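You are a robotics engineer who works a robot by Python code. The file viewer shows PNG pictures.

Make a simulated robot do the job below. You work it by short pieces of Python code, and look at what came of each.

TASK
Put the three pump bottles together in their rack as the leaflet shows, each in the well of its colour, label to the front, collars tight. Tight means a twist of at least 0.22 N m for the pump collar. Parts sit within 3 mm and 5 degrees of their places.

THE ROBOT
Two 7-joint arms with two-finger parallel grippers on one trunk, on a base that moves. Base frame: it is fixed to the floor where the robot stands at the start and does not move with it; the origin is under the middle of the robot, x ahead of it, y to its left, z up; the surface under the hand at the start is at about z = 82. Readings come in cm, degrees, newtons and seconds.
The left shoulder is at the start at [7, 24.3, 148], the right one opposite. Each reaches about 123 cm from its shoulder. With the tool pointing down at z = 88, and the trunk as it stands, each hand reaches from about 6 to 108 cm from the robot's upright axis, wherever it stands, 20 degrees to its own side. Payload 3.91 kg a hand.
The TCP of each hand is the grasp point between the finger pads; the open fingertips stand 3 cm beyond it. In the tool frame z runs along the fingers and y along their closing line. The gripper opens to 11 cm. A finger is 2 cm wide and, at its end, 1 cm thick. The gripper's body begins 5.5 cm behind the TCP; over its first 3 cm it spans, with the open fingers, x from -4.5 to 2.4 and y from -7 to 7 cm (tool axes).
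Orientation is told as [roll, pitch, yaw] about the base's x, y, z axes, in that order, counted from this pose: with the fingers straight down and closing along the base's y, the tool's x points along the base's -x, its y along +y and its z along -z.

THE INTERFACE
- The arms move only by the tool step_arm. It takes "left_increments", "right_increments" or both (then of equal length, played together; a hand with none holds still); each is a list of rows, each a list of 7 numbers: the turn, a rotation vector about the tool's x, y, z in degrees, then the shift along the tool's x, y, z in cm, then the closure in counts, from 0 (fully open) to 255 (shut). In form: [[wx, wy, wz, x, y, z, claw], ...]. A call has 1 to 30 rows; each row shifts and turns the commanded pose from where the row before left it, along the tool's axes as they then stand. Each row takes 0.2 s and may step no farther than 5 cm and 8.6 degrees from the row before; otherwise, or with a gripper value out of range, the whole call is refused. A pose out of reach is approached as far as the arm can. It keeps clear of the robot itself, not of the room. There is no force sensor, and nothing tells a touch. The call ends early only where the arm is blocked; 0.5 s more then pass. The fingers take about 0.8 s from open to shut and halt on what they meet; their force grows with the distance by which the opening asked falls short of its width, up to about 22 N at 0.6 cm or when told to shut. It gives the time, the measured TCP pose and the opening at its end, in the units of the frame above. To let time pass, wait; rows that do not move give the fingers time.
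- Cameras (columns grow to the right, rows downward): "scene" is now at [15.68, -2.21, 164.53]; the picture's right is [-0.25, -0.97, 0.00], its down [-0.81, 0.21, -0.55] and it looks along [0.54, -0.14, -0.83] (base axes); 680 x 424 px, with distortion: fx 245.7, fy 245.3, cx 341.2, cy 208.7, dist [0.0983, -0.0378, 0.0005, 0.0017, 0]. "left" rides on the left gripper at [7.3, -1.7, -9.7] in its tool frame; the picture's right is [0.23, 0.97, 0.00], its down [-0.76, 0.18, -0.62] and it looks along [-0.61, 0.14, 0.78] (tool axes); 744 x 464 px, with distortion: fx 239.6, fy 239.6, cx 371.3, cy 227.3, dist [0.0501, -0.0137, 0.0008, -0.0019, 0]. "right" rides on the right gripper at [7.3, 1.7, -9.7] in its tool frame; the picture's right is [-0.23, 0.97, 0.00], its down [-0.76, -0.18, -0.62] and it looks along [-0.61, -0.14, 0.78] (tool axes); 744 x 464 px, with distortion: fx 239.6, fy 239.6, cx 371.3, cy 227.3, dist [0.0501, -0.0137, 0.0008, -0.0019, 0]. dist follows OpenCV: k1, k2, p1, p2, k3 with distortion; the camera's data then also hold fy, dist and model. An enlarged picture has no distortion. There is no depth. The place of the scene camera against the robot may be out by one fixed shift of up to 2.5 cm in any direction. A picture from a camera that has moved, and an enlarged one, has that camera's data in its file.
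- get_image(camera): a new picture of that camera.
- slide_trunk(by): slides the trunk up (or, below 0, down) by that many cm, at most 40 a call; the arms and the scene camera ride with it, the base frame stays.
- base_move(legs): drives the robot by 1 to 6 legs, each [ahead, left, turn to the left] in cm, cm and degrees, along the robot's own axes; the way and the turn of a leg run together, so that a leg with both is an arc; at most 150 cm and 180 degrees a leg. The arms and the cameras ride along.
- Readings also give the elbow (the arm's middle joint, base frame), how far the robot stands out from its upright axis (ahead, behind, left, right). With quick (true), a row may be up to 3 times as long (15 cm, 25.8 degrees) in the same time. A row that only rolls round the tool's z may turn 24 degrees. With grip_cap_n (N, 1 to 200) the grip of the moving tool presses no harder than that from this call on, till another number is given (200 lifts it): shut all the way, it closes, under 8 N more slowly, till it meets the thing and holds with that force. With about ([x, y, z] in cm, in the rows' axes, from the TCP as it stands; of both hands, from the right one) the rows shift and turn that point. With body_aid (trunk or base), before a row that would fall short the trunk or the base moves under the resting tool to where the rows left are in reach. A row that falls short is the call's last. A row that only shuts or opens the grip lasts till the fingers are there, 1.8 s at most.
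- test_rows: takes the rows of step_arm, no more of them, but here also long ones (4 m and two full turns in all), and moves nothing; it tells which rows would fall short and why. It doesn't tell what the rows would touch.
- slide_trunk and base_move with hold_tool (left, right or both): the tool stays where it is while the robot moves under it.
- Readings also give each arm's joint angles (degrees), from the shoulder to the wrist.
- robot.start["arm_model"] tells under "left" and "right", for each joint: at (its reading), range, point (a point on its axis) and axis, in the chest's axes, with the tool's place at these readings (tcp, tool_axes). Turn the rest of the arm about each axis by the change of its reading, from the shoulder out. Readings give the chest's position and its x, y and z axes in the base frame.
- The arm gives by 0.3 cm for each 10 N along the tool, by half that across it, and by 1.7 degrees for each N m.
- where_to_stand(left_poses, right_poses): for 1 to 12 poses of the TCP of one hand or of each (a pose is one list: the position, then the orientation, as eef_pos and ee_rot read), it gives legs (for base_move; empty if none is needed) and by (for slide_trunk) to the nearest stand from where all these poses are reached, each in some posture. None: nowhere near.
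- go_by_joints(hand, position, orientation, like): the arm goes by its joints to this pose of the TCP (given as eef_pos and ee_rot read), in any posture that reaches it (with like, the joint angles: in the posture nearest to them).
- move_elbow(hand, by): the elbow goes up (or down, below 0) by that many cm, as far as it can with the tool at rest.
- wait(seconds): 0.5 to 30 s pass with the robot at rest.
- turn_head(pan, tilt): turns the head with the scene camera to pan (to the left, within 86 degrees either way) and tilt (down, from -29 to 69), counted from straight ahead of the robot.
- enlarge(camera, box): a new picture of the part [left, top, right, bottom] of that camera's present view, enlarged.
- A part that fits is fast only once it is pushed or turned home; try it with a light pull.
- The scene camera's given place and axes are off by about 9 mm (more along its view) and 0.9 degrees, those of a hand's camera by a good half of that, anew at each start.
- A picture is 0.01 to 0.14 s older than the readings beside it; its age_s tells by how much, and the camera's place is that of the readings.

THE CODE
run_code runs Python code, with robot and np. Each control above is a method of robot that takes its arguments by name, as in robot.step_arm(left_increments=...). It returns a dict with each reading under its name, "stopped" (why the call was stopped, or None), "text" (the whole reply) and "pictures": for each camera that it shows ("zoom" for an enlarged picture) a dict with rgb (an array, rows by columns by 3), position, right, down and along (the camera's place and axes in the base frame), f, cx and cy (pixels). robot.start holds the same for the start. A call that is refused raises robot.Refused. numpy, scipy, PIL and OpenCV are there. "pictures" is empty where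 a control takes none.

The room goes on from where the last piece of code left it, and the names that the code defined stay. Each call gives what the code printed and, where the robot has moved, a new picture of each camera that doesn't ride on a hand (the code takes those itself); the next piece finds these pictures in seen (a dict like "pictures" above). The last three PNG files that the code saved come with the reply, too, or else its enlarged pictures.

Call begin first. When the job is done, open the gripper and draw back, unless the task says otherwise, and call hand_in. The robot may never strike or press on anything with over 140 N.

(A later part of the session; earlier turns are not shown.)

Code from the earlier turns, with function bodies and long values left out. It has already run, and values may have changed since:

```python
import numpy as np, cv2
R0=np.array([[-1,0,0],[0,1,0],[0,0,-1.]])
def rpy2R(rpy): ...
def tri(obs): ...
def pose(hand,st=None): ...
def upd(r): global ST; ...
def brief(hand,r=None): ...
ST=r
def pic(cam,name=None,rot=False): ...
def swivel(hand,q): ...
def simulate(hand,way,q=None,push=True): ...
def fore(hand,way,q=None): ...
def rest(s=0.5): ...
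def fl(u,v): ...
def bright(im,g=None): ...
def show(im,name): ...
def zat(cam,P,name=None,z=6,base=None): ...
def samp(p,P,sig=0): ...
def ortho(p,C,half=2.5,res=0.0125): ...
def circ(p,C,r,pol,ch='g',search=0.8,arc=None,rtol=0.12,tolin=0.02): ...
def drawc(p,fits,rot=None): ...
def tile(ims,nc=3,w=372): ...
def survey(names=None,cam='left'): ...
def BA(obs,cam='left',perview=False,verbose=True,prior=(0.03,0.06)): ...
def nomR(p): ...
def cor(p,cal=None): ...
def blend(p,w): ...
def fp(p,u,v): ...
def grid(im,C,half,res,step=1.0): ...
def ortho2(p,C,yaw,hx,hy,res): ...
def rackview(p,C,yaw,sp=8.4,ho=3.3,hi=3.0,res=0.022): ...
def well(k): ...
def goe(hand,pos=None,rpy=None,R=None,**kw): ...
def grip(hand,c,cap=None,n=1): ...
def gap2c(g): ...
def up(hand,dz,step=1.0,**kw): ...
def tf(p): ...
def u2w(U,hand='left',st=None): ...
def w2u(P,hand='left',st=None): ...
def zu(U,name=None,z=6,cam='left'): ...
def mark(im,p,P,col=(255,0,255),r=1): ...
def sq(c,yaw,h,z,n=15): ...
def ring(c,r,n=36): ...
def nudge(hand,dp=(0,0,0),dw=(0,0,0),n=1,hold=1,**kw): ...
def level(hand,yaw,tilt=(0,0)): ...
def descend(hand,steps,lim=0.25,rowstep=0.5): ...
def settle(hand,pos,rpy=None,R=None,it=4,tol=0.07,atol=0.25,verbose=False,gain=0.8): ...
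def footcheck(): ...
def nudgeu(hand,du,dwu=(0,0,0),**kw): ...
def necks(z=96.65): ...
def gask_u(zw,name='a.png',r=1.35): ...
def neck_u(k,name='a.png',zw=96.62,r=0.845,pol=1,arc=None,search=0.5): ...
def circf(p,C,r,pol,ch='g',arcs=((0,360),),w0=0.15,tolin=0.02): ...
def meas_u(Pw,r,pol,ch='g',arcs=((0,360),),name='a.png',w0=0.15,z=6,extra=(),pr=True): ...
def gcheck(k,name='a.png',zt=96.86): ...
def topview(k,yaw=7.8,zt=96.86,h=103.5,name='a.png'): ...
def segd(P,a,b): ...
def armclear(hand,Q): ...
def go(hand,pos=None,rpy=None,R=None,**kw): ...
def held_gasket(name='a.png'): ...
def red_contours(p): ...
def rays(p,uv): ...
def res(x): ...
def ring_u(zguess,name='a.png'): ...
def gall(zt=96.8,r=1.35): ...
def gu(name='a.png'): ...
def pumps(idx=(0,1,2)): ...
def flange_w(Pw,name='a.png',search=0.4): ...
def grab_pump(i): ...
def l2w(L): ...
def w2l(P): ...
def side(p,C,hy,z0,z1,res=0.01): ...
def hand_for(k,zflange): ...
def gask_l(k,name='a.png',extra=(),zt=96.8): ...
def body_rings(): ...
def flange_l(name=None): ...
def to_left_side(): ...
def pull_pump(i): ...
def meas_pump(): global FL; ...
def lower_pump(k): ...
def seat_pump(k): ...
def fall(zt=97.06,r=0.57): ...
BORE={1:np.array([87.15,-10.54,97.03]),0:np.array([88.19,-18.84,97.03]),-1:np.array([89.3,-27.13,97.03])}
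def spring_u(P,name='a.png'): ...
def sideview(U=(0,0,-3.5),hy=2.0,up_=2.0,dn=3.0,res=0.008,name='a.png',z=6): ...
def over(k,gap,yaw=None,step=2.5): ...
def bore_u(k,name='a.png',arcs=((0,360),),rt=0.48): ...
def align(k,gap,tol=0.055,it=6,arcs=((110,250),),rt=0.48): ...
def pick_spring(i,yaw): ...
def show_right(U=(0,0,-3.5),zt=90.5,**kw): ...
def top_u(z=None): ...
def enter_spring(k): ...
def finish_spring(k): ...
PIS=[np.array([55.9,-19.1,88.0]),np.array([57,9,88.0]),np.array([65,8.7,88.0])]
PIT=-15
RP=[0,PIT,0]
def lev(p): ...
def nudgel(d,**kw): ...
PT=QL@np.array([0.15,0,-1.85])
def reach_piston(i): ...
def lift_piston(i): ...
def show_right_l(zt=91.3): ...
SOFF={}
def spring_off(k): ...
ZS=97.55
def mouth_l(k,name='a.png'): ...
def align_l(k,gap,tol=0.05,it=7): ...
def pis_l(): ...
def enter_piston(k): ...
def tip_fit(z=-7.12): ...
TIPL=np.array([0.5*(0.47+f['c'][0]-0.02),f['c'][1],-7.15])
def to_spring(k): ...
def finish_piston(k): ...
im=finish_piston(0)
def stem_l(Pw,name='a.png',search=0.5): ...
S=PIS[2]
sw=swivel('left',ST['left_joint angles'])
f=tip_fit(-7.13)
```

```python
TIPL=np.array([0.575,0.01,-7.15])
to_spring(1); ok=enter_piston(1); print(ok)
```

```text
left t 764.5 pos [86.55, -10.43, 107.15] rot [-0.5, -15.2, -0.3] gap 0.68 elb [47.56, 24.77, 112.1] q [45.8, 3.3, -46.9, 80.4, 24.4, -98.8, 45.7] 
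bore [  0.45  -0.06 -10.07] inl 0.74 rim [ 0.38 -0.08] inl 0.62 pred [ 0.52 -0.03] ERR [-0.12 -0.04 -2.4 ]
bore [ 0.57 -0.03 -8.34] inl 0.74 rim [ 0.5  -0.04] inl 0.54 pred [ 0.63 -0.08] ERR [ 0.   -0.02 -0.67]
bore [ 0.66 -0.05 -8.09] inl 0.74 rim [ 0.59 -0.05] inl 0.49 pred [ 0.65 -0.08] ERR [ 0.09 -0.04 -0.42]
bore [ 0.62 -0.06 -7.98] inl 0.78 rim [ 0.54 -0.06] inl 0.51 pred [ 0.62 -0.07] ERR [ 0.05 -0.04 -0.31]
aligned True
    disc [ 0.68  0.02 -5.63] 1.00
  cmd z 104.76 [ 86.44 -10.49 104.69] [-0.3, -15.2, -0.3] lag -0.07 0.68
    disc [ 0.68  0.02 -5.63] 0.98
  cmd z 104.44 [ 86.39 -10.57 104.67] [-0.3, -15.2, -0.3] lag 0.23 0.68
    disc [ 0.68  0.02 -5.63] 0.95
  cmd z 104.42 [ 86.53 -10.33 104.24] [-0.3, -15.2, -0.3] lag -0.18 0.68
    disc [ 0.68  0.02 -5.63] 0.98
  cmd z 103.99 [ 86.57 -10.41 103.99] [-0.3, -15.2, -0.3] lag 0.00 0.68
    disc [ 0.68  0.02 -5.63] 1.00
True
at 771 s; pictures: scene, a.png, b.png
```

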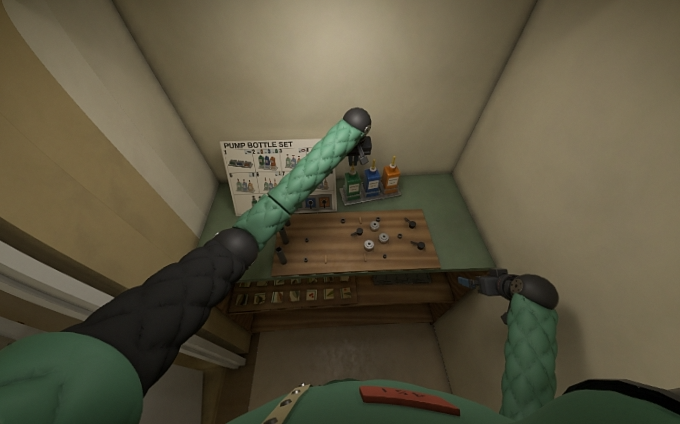

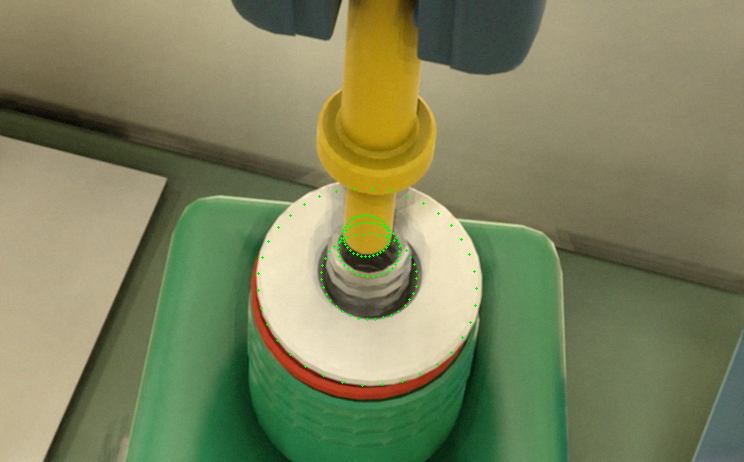

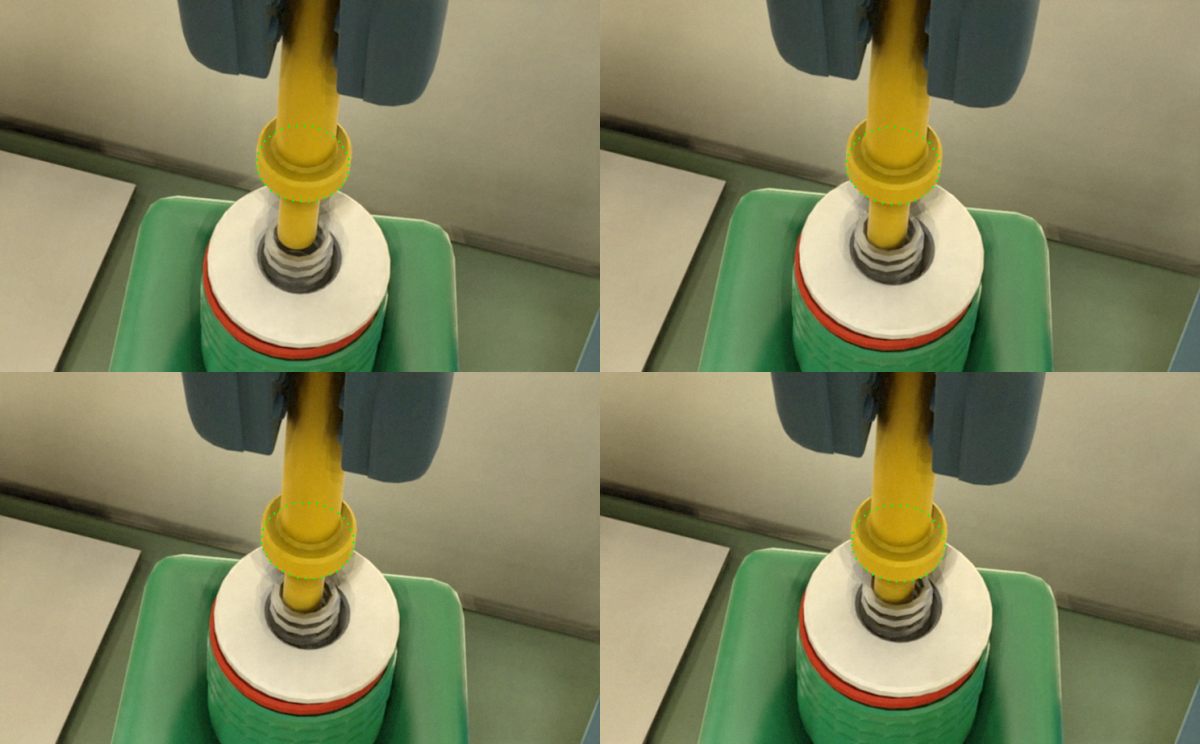

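```python
im=finish_piston(1); show(im,'a.png')
grip('left',gap2c(8)); up('left',1.5)
STOB={k:[] for k in(1,0,-1)}; RIMOB={k:[] for k in(1,0,-1)}; sims=[]
def stems():
    rest();B=pic('left')
    for k in(1,0,-1):
        C=np.r_[BORE[k][:2],101.45];p=zat('left',C-[0,0,1.5],None,z=5.5,base=B)
        if p is None: continue
        c=cor(p);az=np.degrees(np.arctan2(*(C-c['position'])[[1,0]]))
        best=None
        for dx in(-0.2,0,0.2):
            for dy in(-0.2,0,0.2):
                f=circf(p,C+[dx,dy,0],0.39,-1,'yel',arcs=((az-95,az+95),),w0=0.15)
                if best is None or f['inl']>best['inl']: best=f
        f=best; print(k,f['c'],'%.2f'%f['inl'])
        if f['inl']>0.75: STOB[k].append((c,*f['uv']))
        sims.append(drawc(p,[(f['c'],0.39)])[:,140:604])
goe('left',[86,-18,108],[0,-10,0]); stems()
goe('left',[88,-21,108],[0,0,70]); stems()
goe('left',[88,-19,108],[0,0,-70]); stems()
goe('left',[88.5,-18,108],[0,0,0]); stems()
show(tile(sims,6,220),'b.png')
for k in STOB: X,e=tri(STOB[k]); print(k,X,e,X[:2]-BORE[k][:2])
```

```text
cmd z 103.53 [ 86.5  -10.42 103.61] [-0.3, -15.2, -0.3] lag 0.08 0.68
  cmd z 103.23 [ 86.51 -10.49 103.27] [-0.3, -15.2, -0.2] lag 0.04 0.68
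    disc [ 0.68  0.02 -5.63] 1.00
left t 776.0 pos [86.4, -10.56, 107.17] rot [-0.3, -15.2, -0.2] gap 3.01 elb [47.97, 24.8, 112.02] q [45.9, 3.4, -47.2, 80.5, 24.5, -98.9, 46.0] 
left t 777.6 pos [86.36, -10.65, 108.62] rot [-0.2, -15.1, -0.3] gap 7.98 elb [47.86, 24.52, 112.61] q [46.5, 3.2, -46.8, 81.1, 24.8, -100.2, 46.0] 
left t 778.7 pos [86.22, -17.88, 108.02] rot [0.1, -10.1, 0.2] gap 7.98 elb [49.06, 17.83, 114.34] q [48.6, -4.1, -47.1, 72.4, 25.1, -101.6, 47.4] 
1 [ 87.02 -10.41 101.45] 1.00
0 [ 88.18 -18.9  101.45] 1.00
-1 [ 89.35 -27.07 101.45] 1.00
left t 782.5 pos [87.97, -20.81, 107.94] rot [0.1, 0.0, 69.8] gap 7.98 elb [49.89, 11.03, 117.31] q [51.3, -11.5, -40.0, 59.3, 24.9, -105.4, 111.7] 
1 [ 87.06 -10.33 101.45] 1.00
0 [ 88.22 -18.81 101.45] 1.00
-1 [ 89.38 -27.   101.45] 1.00
left t 788.4 pos [88.09, -18.98, 107.88] rot [0.2, 0.3, -69.5] gap 7.98 elb [55.31, 19.26, 123.37] q [61.2, -1.6, -62.9, 61.5, 50.9, -97.3, -16.3] 
1 [ 87.11 -10.48 101.45] 1.00
0 [ 88.25 -18.98 101.45] 1.00
-1 [ 89.41 -27.12 101.45] 1.00
left t 791.7 pos [88.52, -18.18, 108.15] rot [-0.3, 0.1, -0.3] gap 7.98 elb [52.62, 17.46, 119.52] q [55.8, -4.3, -51.7, 61.7, 39.7, -101.9, 47.6] 
1 [ 87.1  -10.4  101.45] 1.00
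0 [ 88.26 -18.91 101.45] 1.00
-1 [ 89.41 -27.1  101.45] 1.00
1 [ 87.06 -10.45 101.52] [0.07 0.03 0.06 0.02] [-0.09  0.09]
0 [ 88.2  -18.91 101.55] [0.07 0.04 0.04 0.02] [ 0.01 -0.07]
-1 [ 89.36 -27.04 101.52] [0.05 0.04 0.03 0.03] [0.06 0.09]
at 792 s; pictures: scene, a.png, b.png
```

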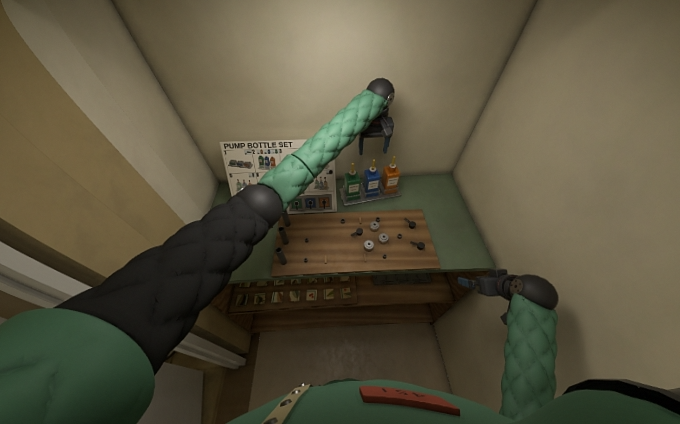

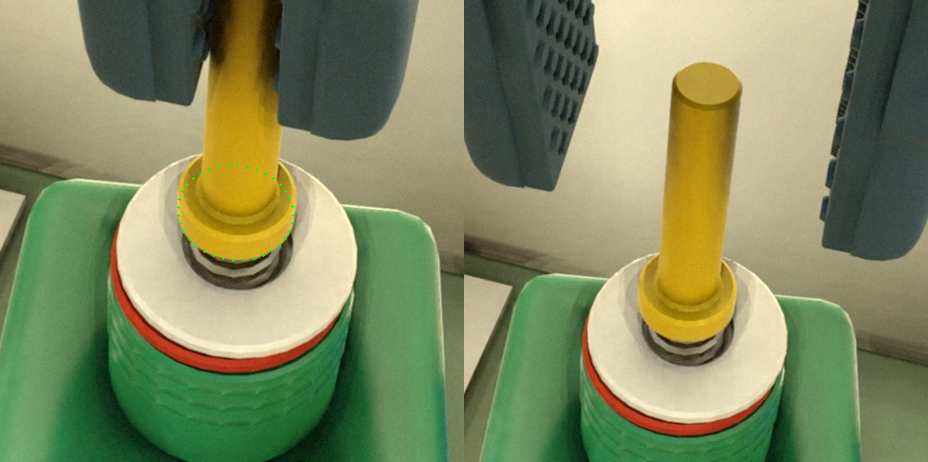

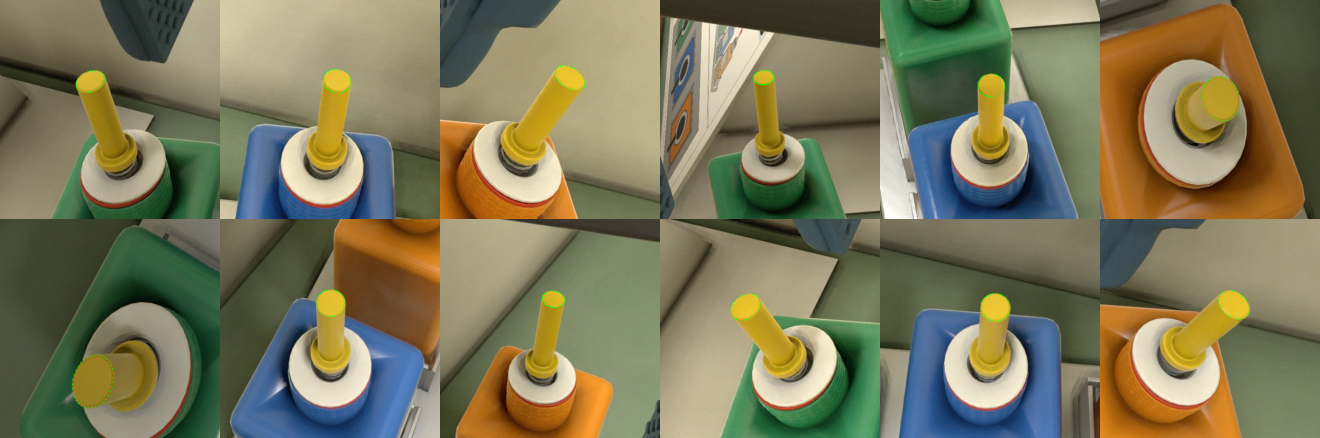

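```python
STEM={1:np.array([87.06,-10.45,101.53]),0:np.array([88.21,-18.91,101.53]),-1:np.array([89.36,-27.04,101.53])}
COL=[np.array([60.28,-13.82,85.89]),np.array([62.88,-19.85,85.89]),np.array([68.68,-17.40,85.89])]
def collar_u(U,name='a.png',z=5):
    p=zu(np.array(U)-[0,0,0.8],None,z=z); T=tf(p); best=None
    for dx in(-0.2,0,0.2):
        for dy in(-0.2,0,0.2):
            f=circf(T,np.array(U)+[dx,dy,0],0.51,0,'g',w0=0.12)
            if best is None or f['inl']>best['inl']: best=f
    f=best; f2=circ(T,f['c'],1.15,-1,'g',search=0.0,tolin=0.025)
    im=drawc(T,[(f['c'],0.51),(f2['c'],f2['r']),(f['c']-[0,0,3.0],1.85)]); 
    if name: show(im,name)
    print('collar hole',f['c'],'%.2f'%f['inl'],'boss',f2['c'],'r %.3f %.2f'%(f2['r'],f2['inl']),'pred',np.array(U)); f['T']=T; return f
C=COL[0]; YC=-67
goe('left',[76,-16,106],[0,0,-30]); goe('left',[C[0],C[1],92],[0,0,YC]); grip('left',gap2c(5.2)); rest()
f=collar_u(w2u(C),'a.png'); show(side(f['T'],f['c'],2.4,f['c'][2]-7,f['c'][2]+3,0.015),'b.png')
B=pic('left'); show(bright(B['rgb'][::-1,::-1]),'c.png')
```

```text
left t 793.9 pos [75.93, -15.83, 105.83] rot [0.1, -0.4, -30.0] gap 7.98 elb [49.23, 26.0, 113.89] q [48.9, 4.8, -58.7, 84.5, 44.0, -105.8, 30.8] 
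left t 796.3 pos [60.18, -13.92, 92.22] rot [-0.3, 0.3, -66.7] gap 7.98 elb [42.89, 33.22, 108.36] q [41.1, 13.2, -72.8, 96.8, 43.1, -96.8, 6.4] 
collar hole [ 0.01  0.07 -6.25] 0.40 boss [-0.04  0.05 -6.25] r 1.190 1.00 pred [-0.1   0.03 -6.25]
at 799 s; pictures: scene, a.png, b.png, c.png
```

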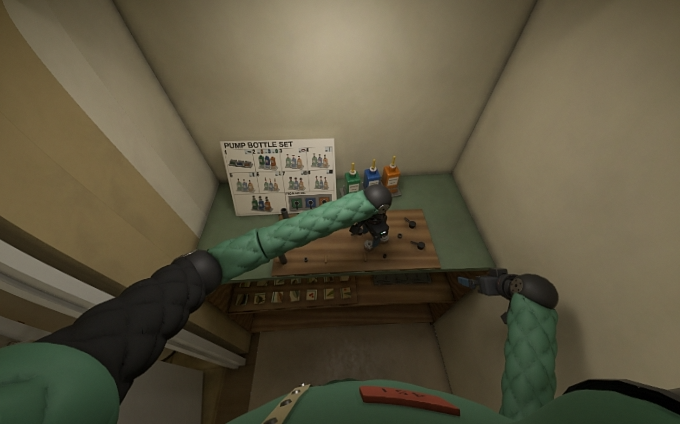

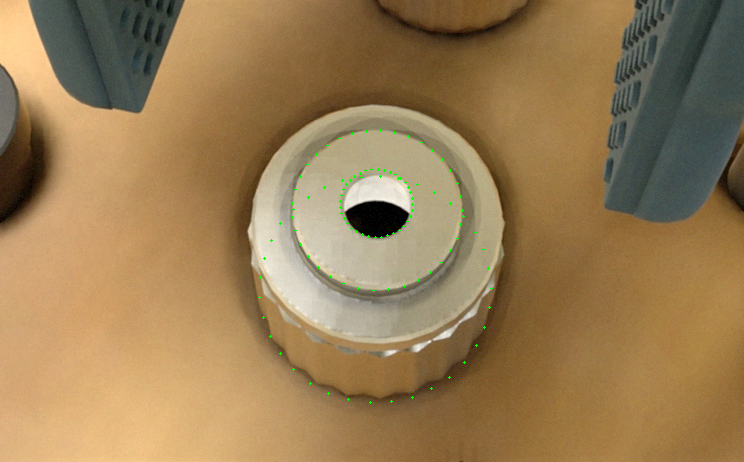

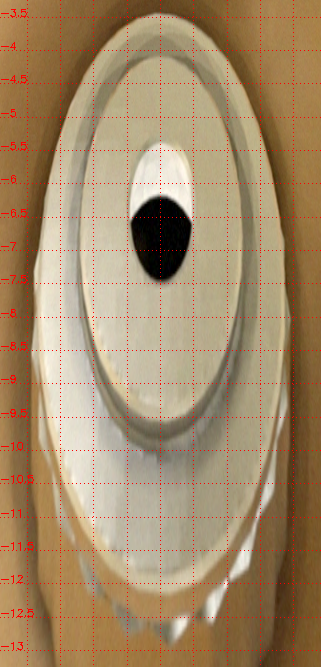

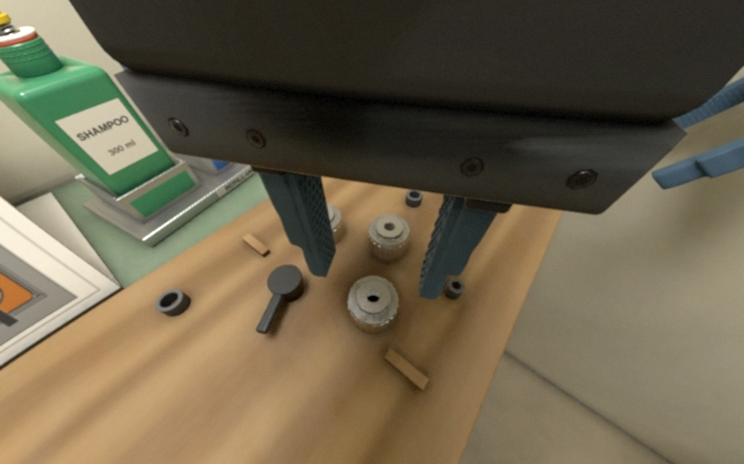

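```python
def collar_u(U,name='a.png',z=5,search=0.5):
    p=zu(np.array(U)-[0,0,0.8],None,z=z); T=tf(p)
    f=circ(T,U,1.19,-1,'g',search=search,rtol=0.02,tolin=0.025); f2=circf(T,f['c'],0.46,1,'g',arcs=((100,260),),w0=0.08)
    im=drawc(T,[(f['c'],f['r']),(f2['c'],0.46),(f['c']-[0,0,3.0],1.88)])
    if name: show(im,name)
    print('collar boss',f['c'],'r %.3f %.2f'%(f['r'],f['inl']),'hole',f2['c'],'%.2f'%f2['inl'],'pred',np.array(U)); f['T']=T; f['im']=im; return f
def reach_collar(i,yaw):
    C=COL[i]; f=collar_u(w2u(C),'a.png'); assert f['inl']>0.7
    C[:2]=u2w(f['c'])[:2]
    goe('left',[C[0],C[1],86.55],[0,0,yaw],step=1); print(settle('left',[C[0],C[1],86.55],[0,0,yaw],it=2,tol=0.12,atol=0.25))
    for j in range(4):
        f=collar_u(w2u(C),'b.png',search=0.3); e=f['c']
        if f['inl']<0.7: print('poor fit'); break
        if np.abs(e[:2]).max()<0.06: break
        nudgeu('left',[0.7*e[0],0.7*e[1],0]); rest()
    brief('left')
reach_collar(0,YC)
g=grip('left',255,cap=15); rest(); print(g); brief('left'); ZC=85.89-pose('left')[0][2]
nudge('left',[0,0,1.5],n=3); nudge('left',[0,0,4],n=3); rest(); f=collar_u([0,0,ZC],'c.png',search=0.3)
```

```text
collar boss [-0.04  0.05 -6.25] r 1.190 1.00 hole [-0.04  0.05 -6.25] 0.93 pred [-0.1   0.03 -6.25]
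left t 800.5 pos [60.28, -13.81, 86.54] rot [0.2, -0.3, -67.3] gap 5.24 elb [41.39, 33.12, 107.17] q [39.0, 13.1, -74.4, 92.7, 40.3, -91.4, 4.2] 
(array([-0.08, -0.08,  0.05]), array([-0.33, -0.25, -0.3 ]))
collar boss [-0.12 -0.05 -0.61] r 1.183 0.83 hole [-0.11 -0.06 -0.61] 0.35 pred [ 0.05 -0.1  -0.61]
collar boss [-0.02  0.03 -0.59] r 1.187 0.84 hole [-0.03  0.08 -0.59] 0.59 pred [ 0.17 -0.04 -0.59]
left t 804.4 pos [60.29, -13.7, 86.48] rot [-0.1, 0.4, -66.7] gap 5.24 elb [41.72, 32.53, 107.09] q [39.0, 12.8, -74.3, 92.3, 40.6, -92.1, 4.6] 
3.44
left t 806.1 pos [60.31, -13.65, 86.51] rot [-0.4, 0.2, -66.7] gap 3.44 elb [41.19, 32.79, 107.02] q [38.9, 12.9, -74.1, 92.3, 40.9, -92.0, 4.4] 
collar boss [ 0.03 -0.01 -0.62] r 1.190 0.66 hole [ 0.01 -0.02 -0.62] 0.78 pred [ 0.    0.   -0.62]
at 808 s; pictures: scene, a.png, b.png, c.png
```

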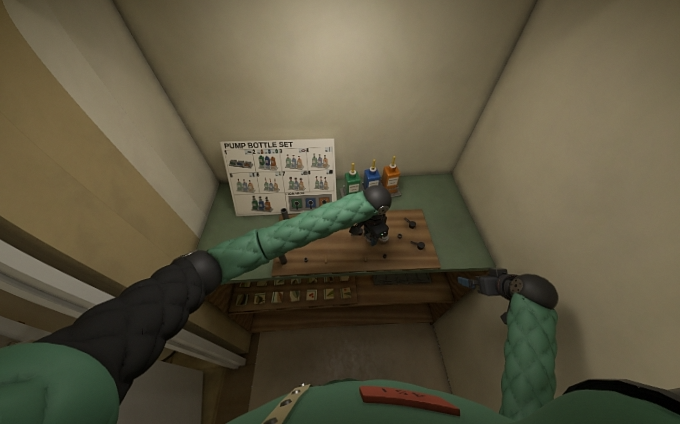

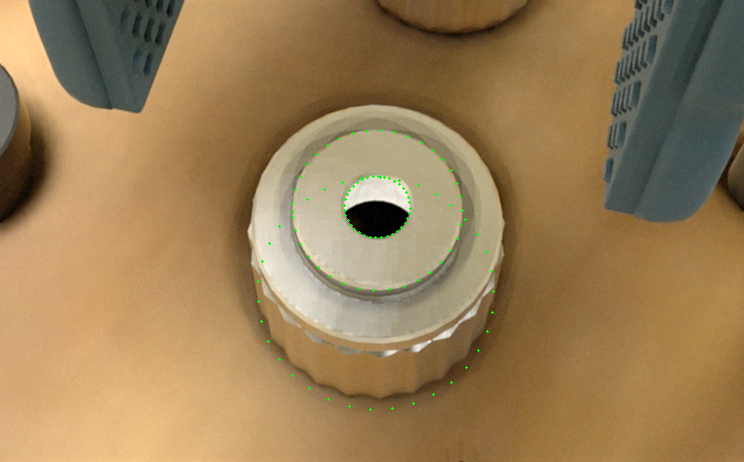

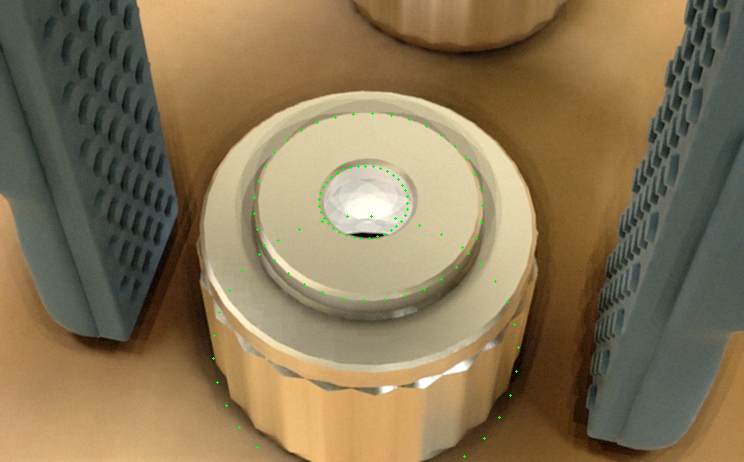

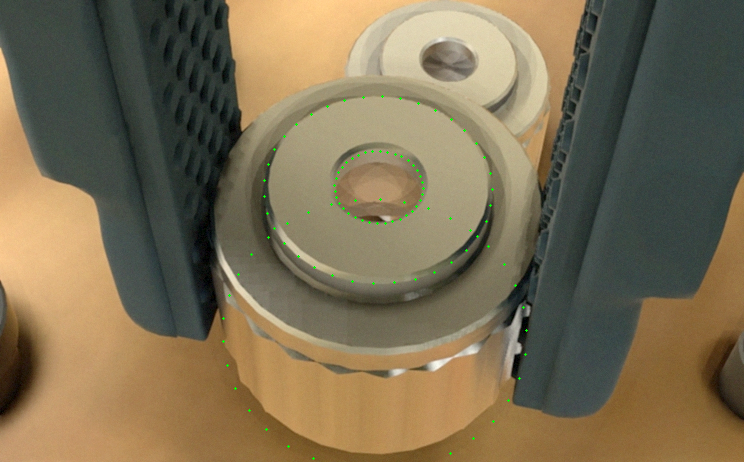

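```python
show_right(U=(0,0,-2.4),zt=89.6,hy=2.6,up_=2.2,dn=2.0); brief('left')
```

```text
left t 813.7 pos [54.05, -45.12, 89.58] rot [0.0, -0.3, -90.3] gap 3.44 elb [44.19, 4.35, 113.94] q [47.1, -17.6, -86.3, 65.0, 45.6, -86.9, -8.1] 
[ 54.05 -45.13  87.18] [ 31.89 -45.45  92.76]
left t 814.2 pos [54.05, -45.12, 89.58] rot [0.0, -0.3, -90.3] gap 3.44 elb [44.19, 4.35, 113.94] q [47.1, -17.6, -86.2, 64.9, 45.6, -86.9, -8.1]
at 814 s; pictures: scene, a.png
```

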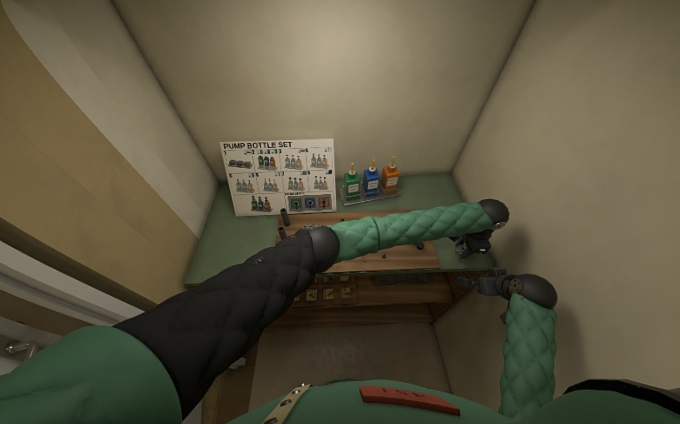

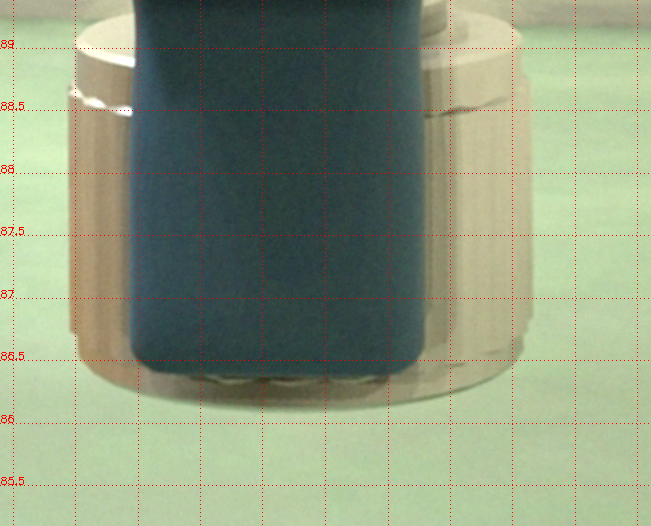

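```python
f=collar_u([0,0,ZC],'c.png',search=0.3)
T=f['T']; C=np.array([0,0,ZC]); a=grid(ortho(T,C,2.2,0.007),C,2.2,0.007,0.5); C=np.array([0,0,ZC-3.0]); b=grid(ortho(T,C,2.2,0.007),C,2.2,0.007,0.5); show(np.hstack([a,b]),'b.png')
goe('left',[57,-44,91],[0,0,-20],quiet=True); goe('left',[56,-45.3,89.8],[0,0,88],quiet=True); rest(); brief('left')
sideview((0,0,-2.4),hy=2.6,up_=2.2,dn=2.0)
```

```text
collar boss [ 0.03 -0.01 -0.62] r 1.187 0.69 hole [ 0.01 -0.   -0.62] 0.74 pred [ 0.    0.   -0.62]
left t 822.1 pos [56.07, -45.3, 89.99] rot [0.0, -0.6, 87.5] gap 3.44 elb [45.38, 3.65, 115.78] q [49.8, -18.4, -87.4, 62.5, 48.7, -86.2, 169.1] 
[ 56.07 -45.27  87.59] [ 31.89 -45.45  92.77]
at 822 s; pictures: scene, c.png, b.png, a.png
```

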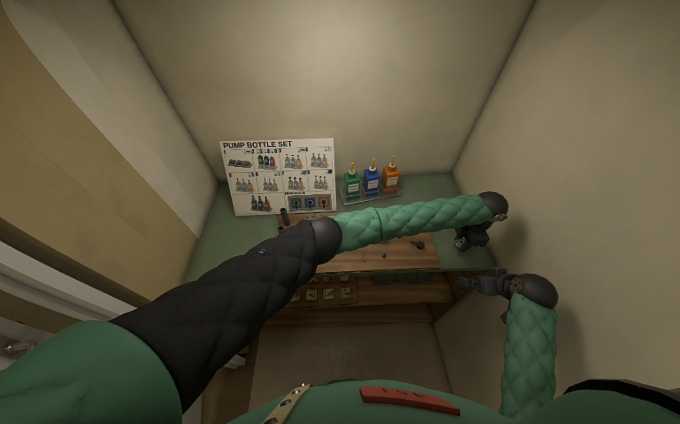

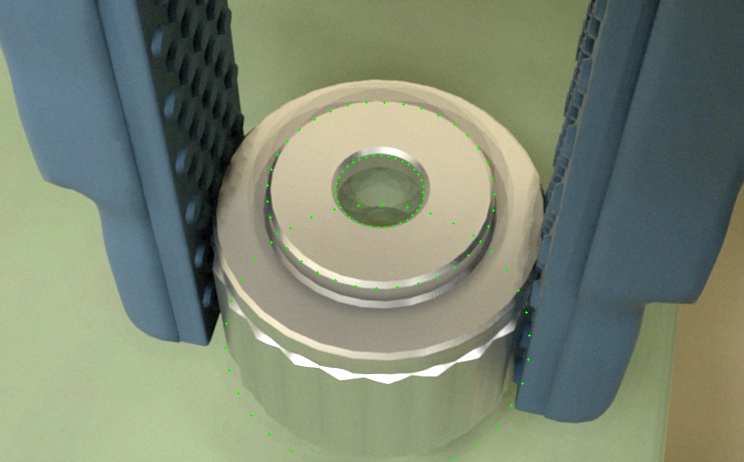

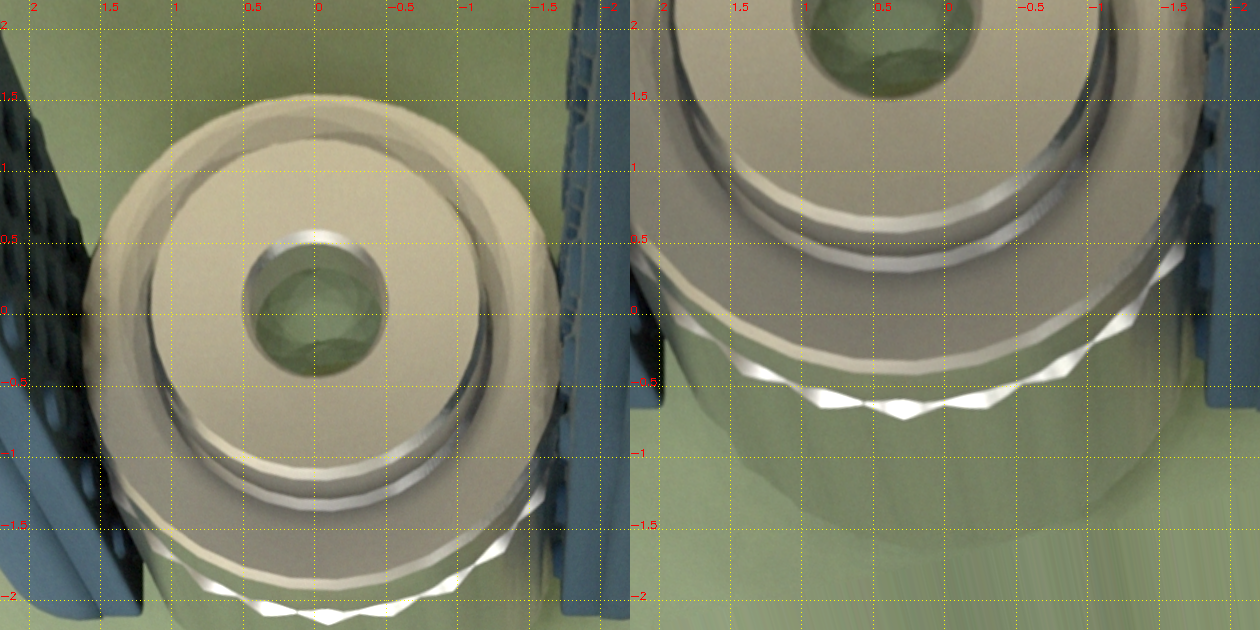

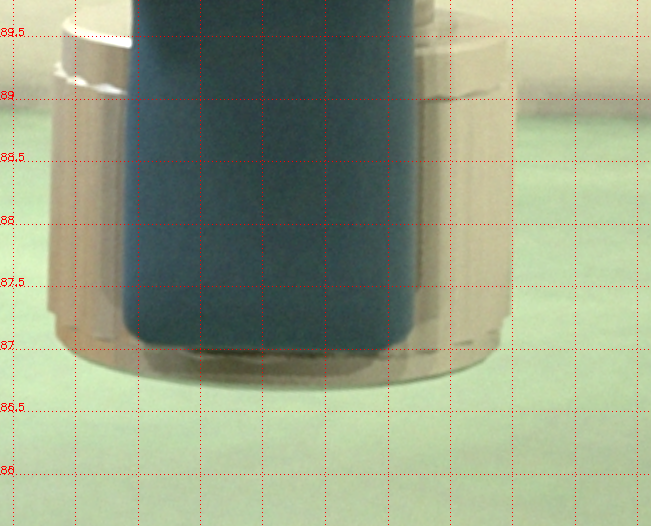

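```python
CU=np.array([0.08,0.0,-0.6]); Y0=95
def stem_u(k,name='a.png'):
    U=w2u(STEM[k]); p=zu(U-[0,0,1.8],None,z=5); T=tf(p); out={}
    f=circf(T,U,0.39,-1,'yel',arcs=((-100,100),),w0=0.2); out['stem']=f
    Uf=w2u(BORE[k]); f2=circf(T,Uf-[0,0,0.27],1.35,-1,'red',arcs=((125,235),),w0=0.15); out['gask']=f2
    f3=circf(T,Uf,1.32,-1,'g',arcs=((60,300),),w0=0.15); out['fl']=f3
    show(drawc(T,[(f['c'],0.39),(f3['c'],1.32),(CU-[0,0,3.0],1.77)]),name)
    print('stem',f['c'],'%.2f'%f['inl'],'flange',f3['c'],'%.2f'%f3['inl'],'gasket',f2['c'],'%.2f'%f2['inl'],'pred',U[:2],Uf[:2]); return out
k=-1
goe('left',[58,-41,95],[0,0,40],quiet=True); goe('left',[78,-29,108.5],[0,0,Y0])
def over_stem(k,z):
    goe('left',np.r_[STEM[k][:2],z]-rpy2R([0,0,Y0])@R0@np.r_[CU[:2],0],[0,0,Y0]); rest()
over_stem(k,108.2); o=stem_u(k); print(ST['stands out'],[l for l in ST['text'].split('\n') if 'allow' in l])
```

```text
left t 826.8 pos [78.13, -29.13, 108.43] rot [0.0, 0.0, 94.8] gap 3.44 elb [55.81, 16.58, 125.62] q [64.3, -4.5, -75.1, 68.4, 59.7, -94.7, 163.0] 
left t 828.2 pos [89.44, -27.24, 108.15] rot [0.0, -0.1, 94.8] gap 3.44 elb [56.47, 11.31, 129.78] q [68.5, -9.9, -72.7, 47.1, 60.2, -89.6, 148.4] 
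stem [ 0.21  0.12 -6.61] 0.45 flange [  0.04   0.17 -11.11] 0.64 gasket [  0.08   0.24 -11.38] 0.65 pred [0.18 0.02] [0.09 0.09]
[95.3, 27.0, 31.7, 54.2] []
at 829 s; pictures: scene, a.png
```

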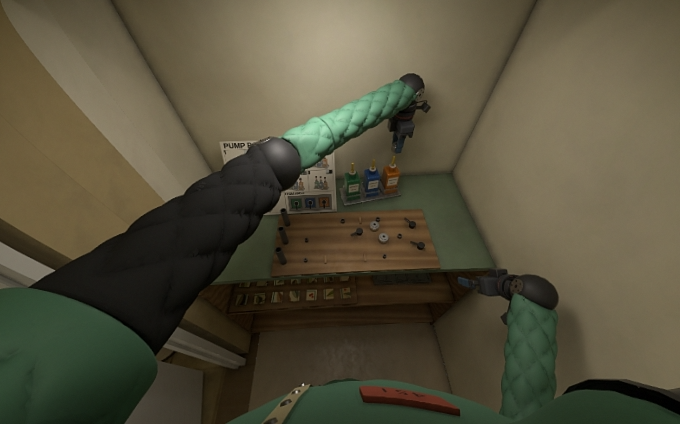

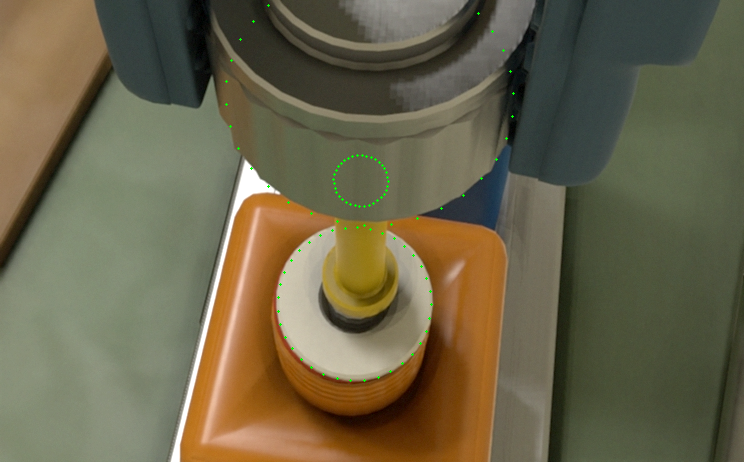

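```python
STOFF={}
def stem_off(k,yaw=None,name='a.png'):
    yaw=Y0 if yaw is None else yaw
    sh=rpy2R([0,0,yaw])@R0@np.array([5.6,0.0,0])
    goe('left',np.r_[STEM[k][:2]+sh[:2],108.3],[0,0,yaw],quiet=True); rest()
    p=zat('left',STEM[k]-[0,0,2],None,z=6); c=cor(p); az=np.degrees(np.arctan2(*(STEM[k]-c['position'])[[1,0]]))
    fr=circf(p,BORE[k]-[0,0,0.05],1.345,-1,'g',w0=0.2); best=None
    for dx in(-0.15,0,0.15):
        for dy in(-0.15,0,0.15):
            f=circf(p,STEM[k]+[dx,dy,0],0.39,-1,'yel',arcs=((az-95,az+95),),w0=0.12)
            if best is None or f['inl']>best['inl']: best=f
    fs=best; STOFF[k]=fs['c'][:2]-fr['c'][:2]
    print(k,'rim',fr['c'],'%.2f'%fr['inl'],'stem',fs['c'],'%.2f'%fs['inl'],'off',STOFF[k],'cam',c['position']-STEM[k]); show(drawc(p,[(fr['c'],1.345),(fs['c'],0.39)]),name)
    BORE[k][:2]=0.5*(BORE[k][:2]+fr['c'][:2]); STEM[k][:2]=BORE[k][:2]+STOFF[k]
stem_off(-1,name='b.png')
def flange_u(k,name='a.png',dz=0):
    Uf=w2u(BORE[k]); p=zu(Uf+[0,0,0.5],None,z=6); T=tf(p)
    f=circf(T,Uf-[0,0,0.05],1.345,-1,'g',arcs=((100,260),),w0=0.2)
    S=f['c'][:2]+(R0@pose('left')[1].T@np.r_[STOFF[k],0])[:2]; e=np.r_[S-CU[:2],Uf[2]]
    # the hand's own lean shifts the stem's top against the flange
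    e[:2]+=(R0@pose('left')[1].T@np.array([0,0,4.5]))[:2]
    show(drawc(T,[(f['c'],1.345)]),name); print('flange',f['c'],'%.2f'%f['inl'],'pred',Uf[:2],'ERR',e[:2],ST['left_ee_rot']); return e,f
over_stem(k,106.3); e,f=flange_u(k)
```

```text
-1 rim [ 89.28 -27.16  96.98] 0.94 stem [ 89.36 -27.07 101.53] 0.95 off [0.07 0.1 ] cam [ 1.46 -1.18 16.27]
left t 831.1 pos [89.27, -27.37, 106.27] rot [0.1, -0.3, 95.3] gap 3.44 elb [56.11, 11.31, 128.92] q [67.8, -10.2, -73.5, 46.1, 60.1, -88.5, 148.7] 
flange [ 0.04 -0.06 -9.3 ] 0.96 pred [ 0.18 -0.06] ERR [ 0.05 -0.13] [0.1, 0.0, 95.2]
at 832 s; pictures: scene, b.png, a.png
```

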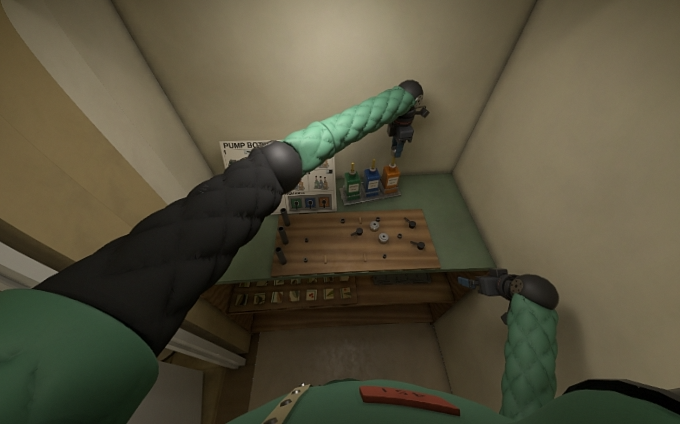

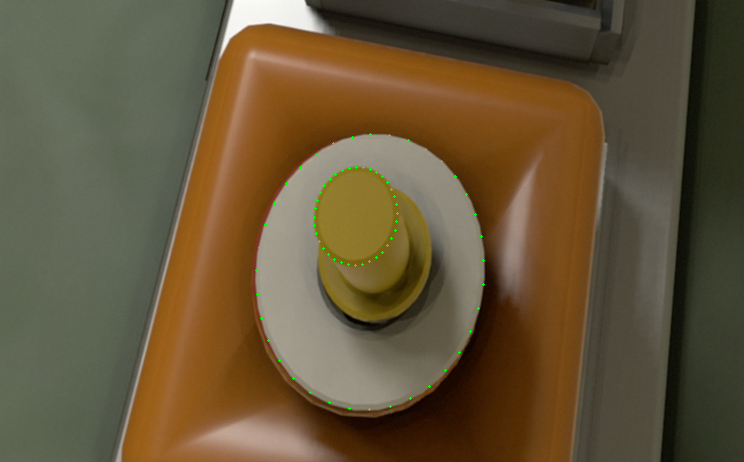

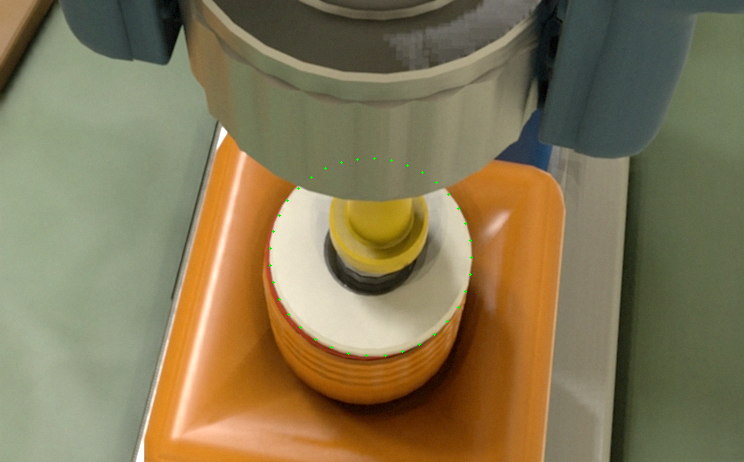

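```python
def flange_u(k,name='a.png'):
    Uf=w2u(BORE[k]); p=zu(Uf+[0,0,0.5],None,z=6); T=tf(p)
    f=circf(T,Uf-[0,0,0.15],1.345,-1,'g',arcs=((115,245),),w0=0.2)
    Ru=R0@pose('left')[1].T
    e=np.r_[f['c'][:2]+(Ru@np.r_[STOFF[k],4.5])[:2]-CU[:2],Uf[2]]
    show(drawc(T,[(f['c'],1.345)]),name); print('flange',f['c'],'%.2f'%f['inl'],'pred',Uf[:2],'ERR',e[:2],ST['left_ee_rot']); return e,f
def thread_collar(k):
    e,f=flange_u(k); nudgeu('left',[e[0]*.8,e[1]*.8,103.3-pose('left')[0][2]],n=4,hold=2); rest()
    for i in range(7):
        e,f=flange_u(k); assert f['inl']>0.6
        dz=103.25-pose('left')[0][2]
        if np.abs(e[:2]).max()<0.05 and abs(dz)<0.17: break
        nudgeu('left',[e[0]*.7*(abs(e[0])>0.03),e[1]*.7*(abs(e[1])>0.03),dz*0.8*(abs(dz)>0.08)]); rest()
    else: print('not aligned'); return
    ims=[]
    for i in range(4):
        c=descend('left',[0.35],lim=0.35); p=zu([0,0,-3.2],None,z=3.4); ims.append(bright(p['rgb'][::-1,::-1])[:,120:624])
        if c: break
    show(tile(ims,2,504),'b.png')
thread_collar(-1)
```

```text
flange [ 0.07 -0.05 -9.4 ] 1.00 pred [ 0.18 -0.06] ERR [ 0.08 -0.12] [0.1, 0.0, 95.2]
flange [ 0.06  0.11 -6.64] 1.00 pred [0.06 0.15] ERR [0.07 0.04] [0.1, 0.0, 95.2]
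flange [-0.08  0.06 -6.41] 1.00 pred [-0.03  0.04] ERR [-0.08 -0.01] [0.1, 0.0, 95.3]
flange [-0.08  0.07 -6.42] 1.00 pred [-0.03  0.04] ERR [-0.07 -0.01] [0.1, 0.0, 95.3]
flange [-0.05 -0.03 -6.31] 1.00 pred [-0.06  0.02] ERR [-0.04 -0.1 ] [0.1, 0.0, 95.3]
flange [-0.04  0.04 -6.36] 1.00 pred [-0.06  0.09] ERR [-0.03 -0.03] [0.1, 0.0, 95.2]
  cmd z 102.89 [ 89.26 -26.97 102.71] [0.1, 0.0, 95.2] lag -0.18 3.44
  cmd z 102.36 [ 89.2  -27.06 102.42] [0.1, 0.0, 95.2] lag 0.06 3.44
  cmd z 102.07 [ 89.24 -27.01 102.07] [0.1, -0.1, 95.2] lag -0.00 3.44
  cmd z 101.72 [ 89.29 -27.16 101.89] [0.1, -0.1, 95.3] lag 0.17 3.44
at 842 s; pictures: scene, a.png, b.png
```

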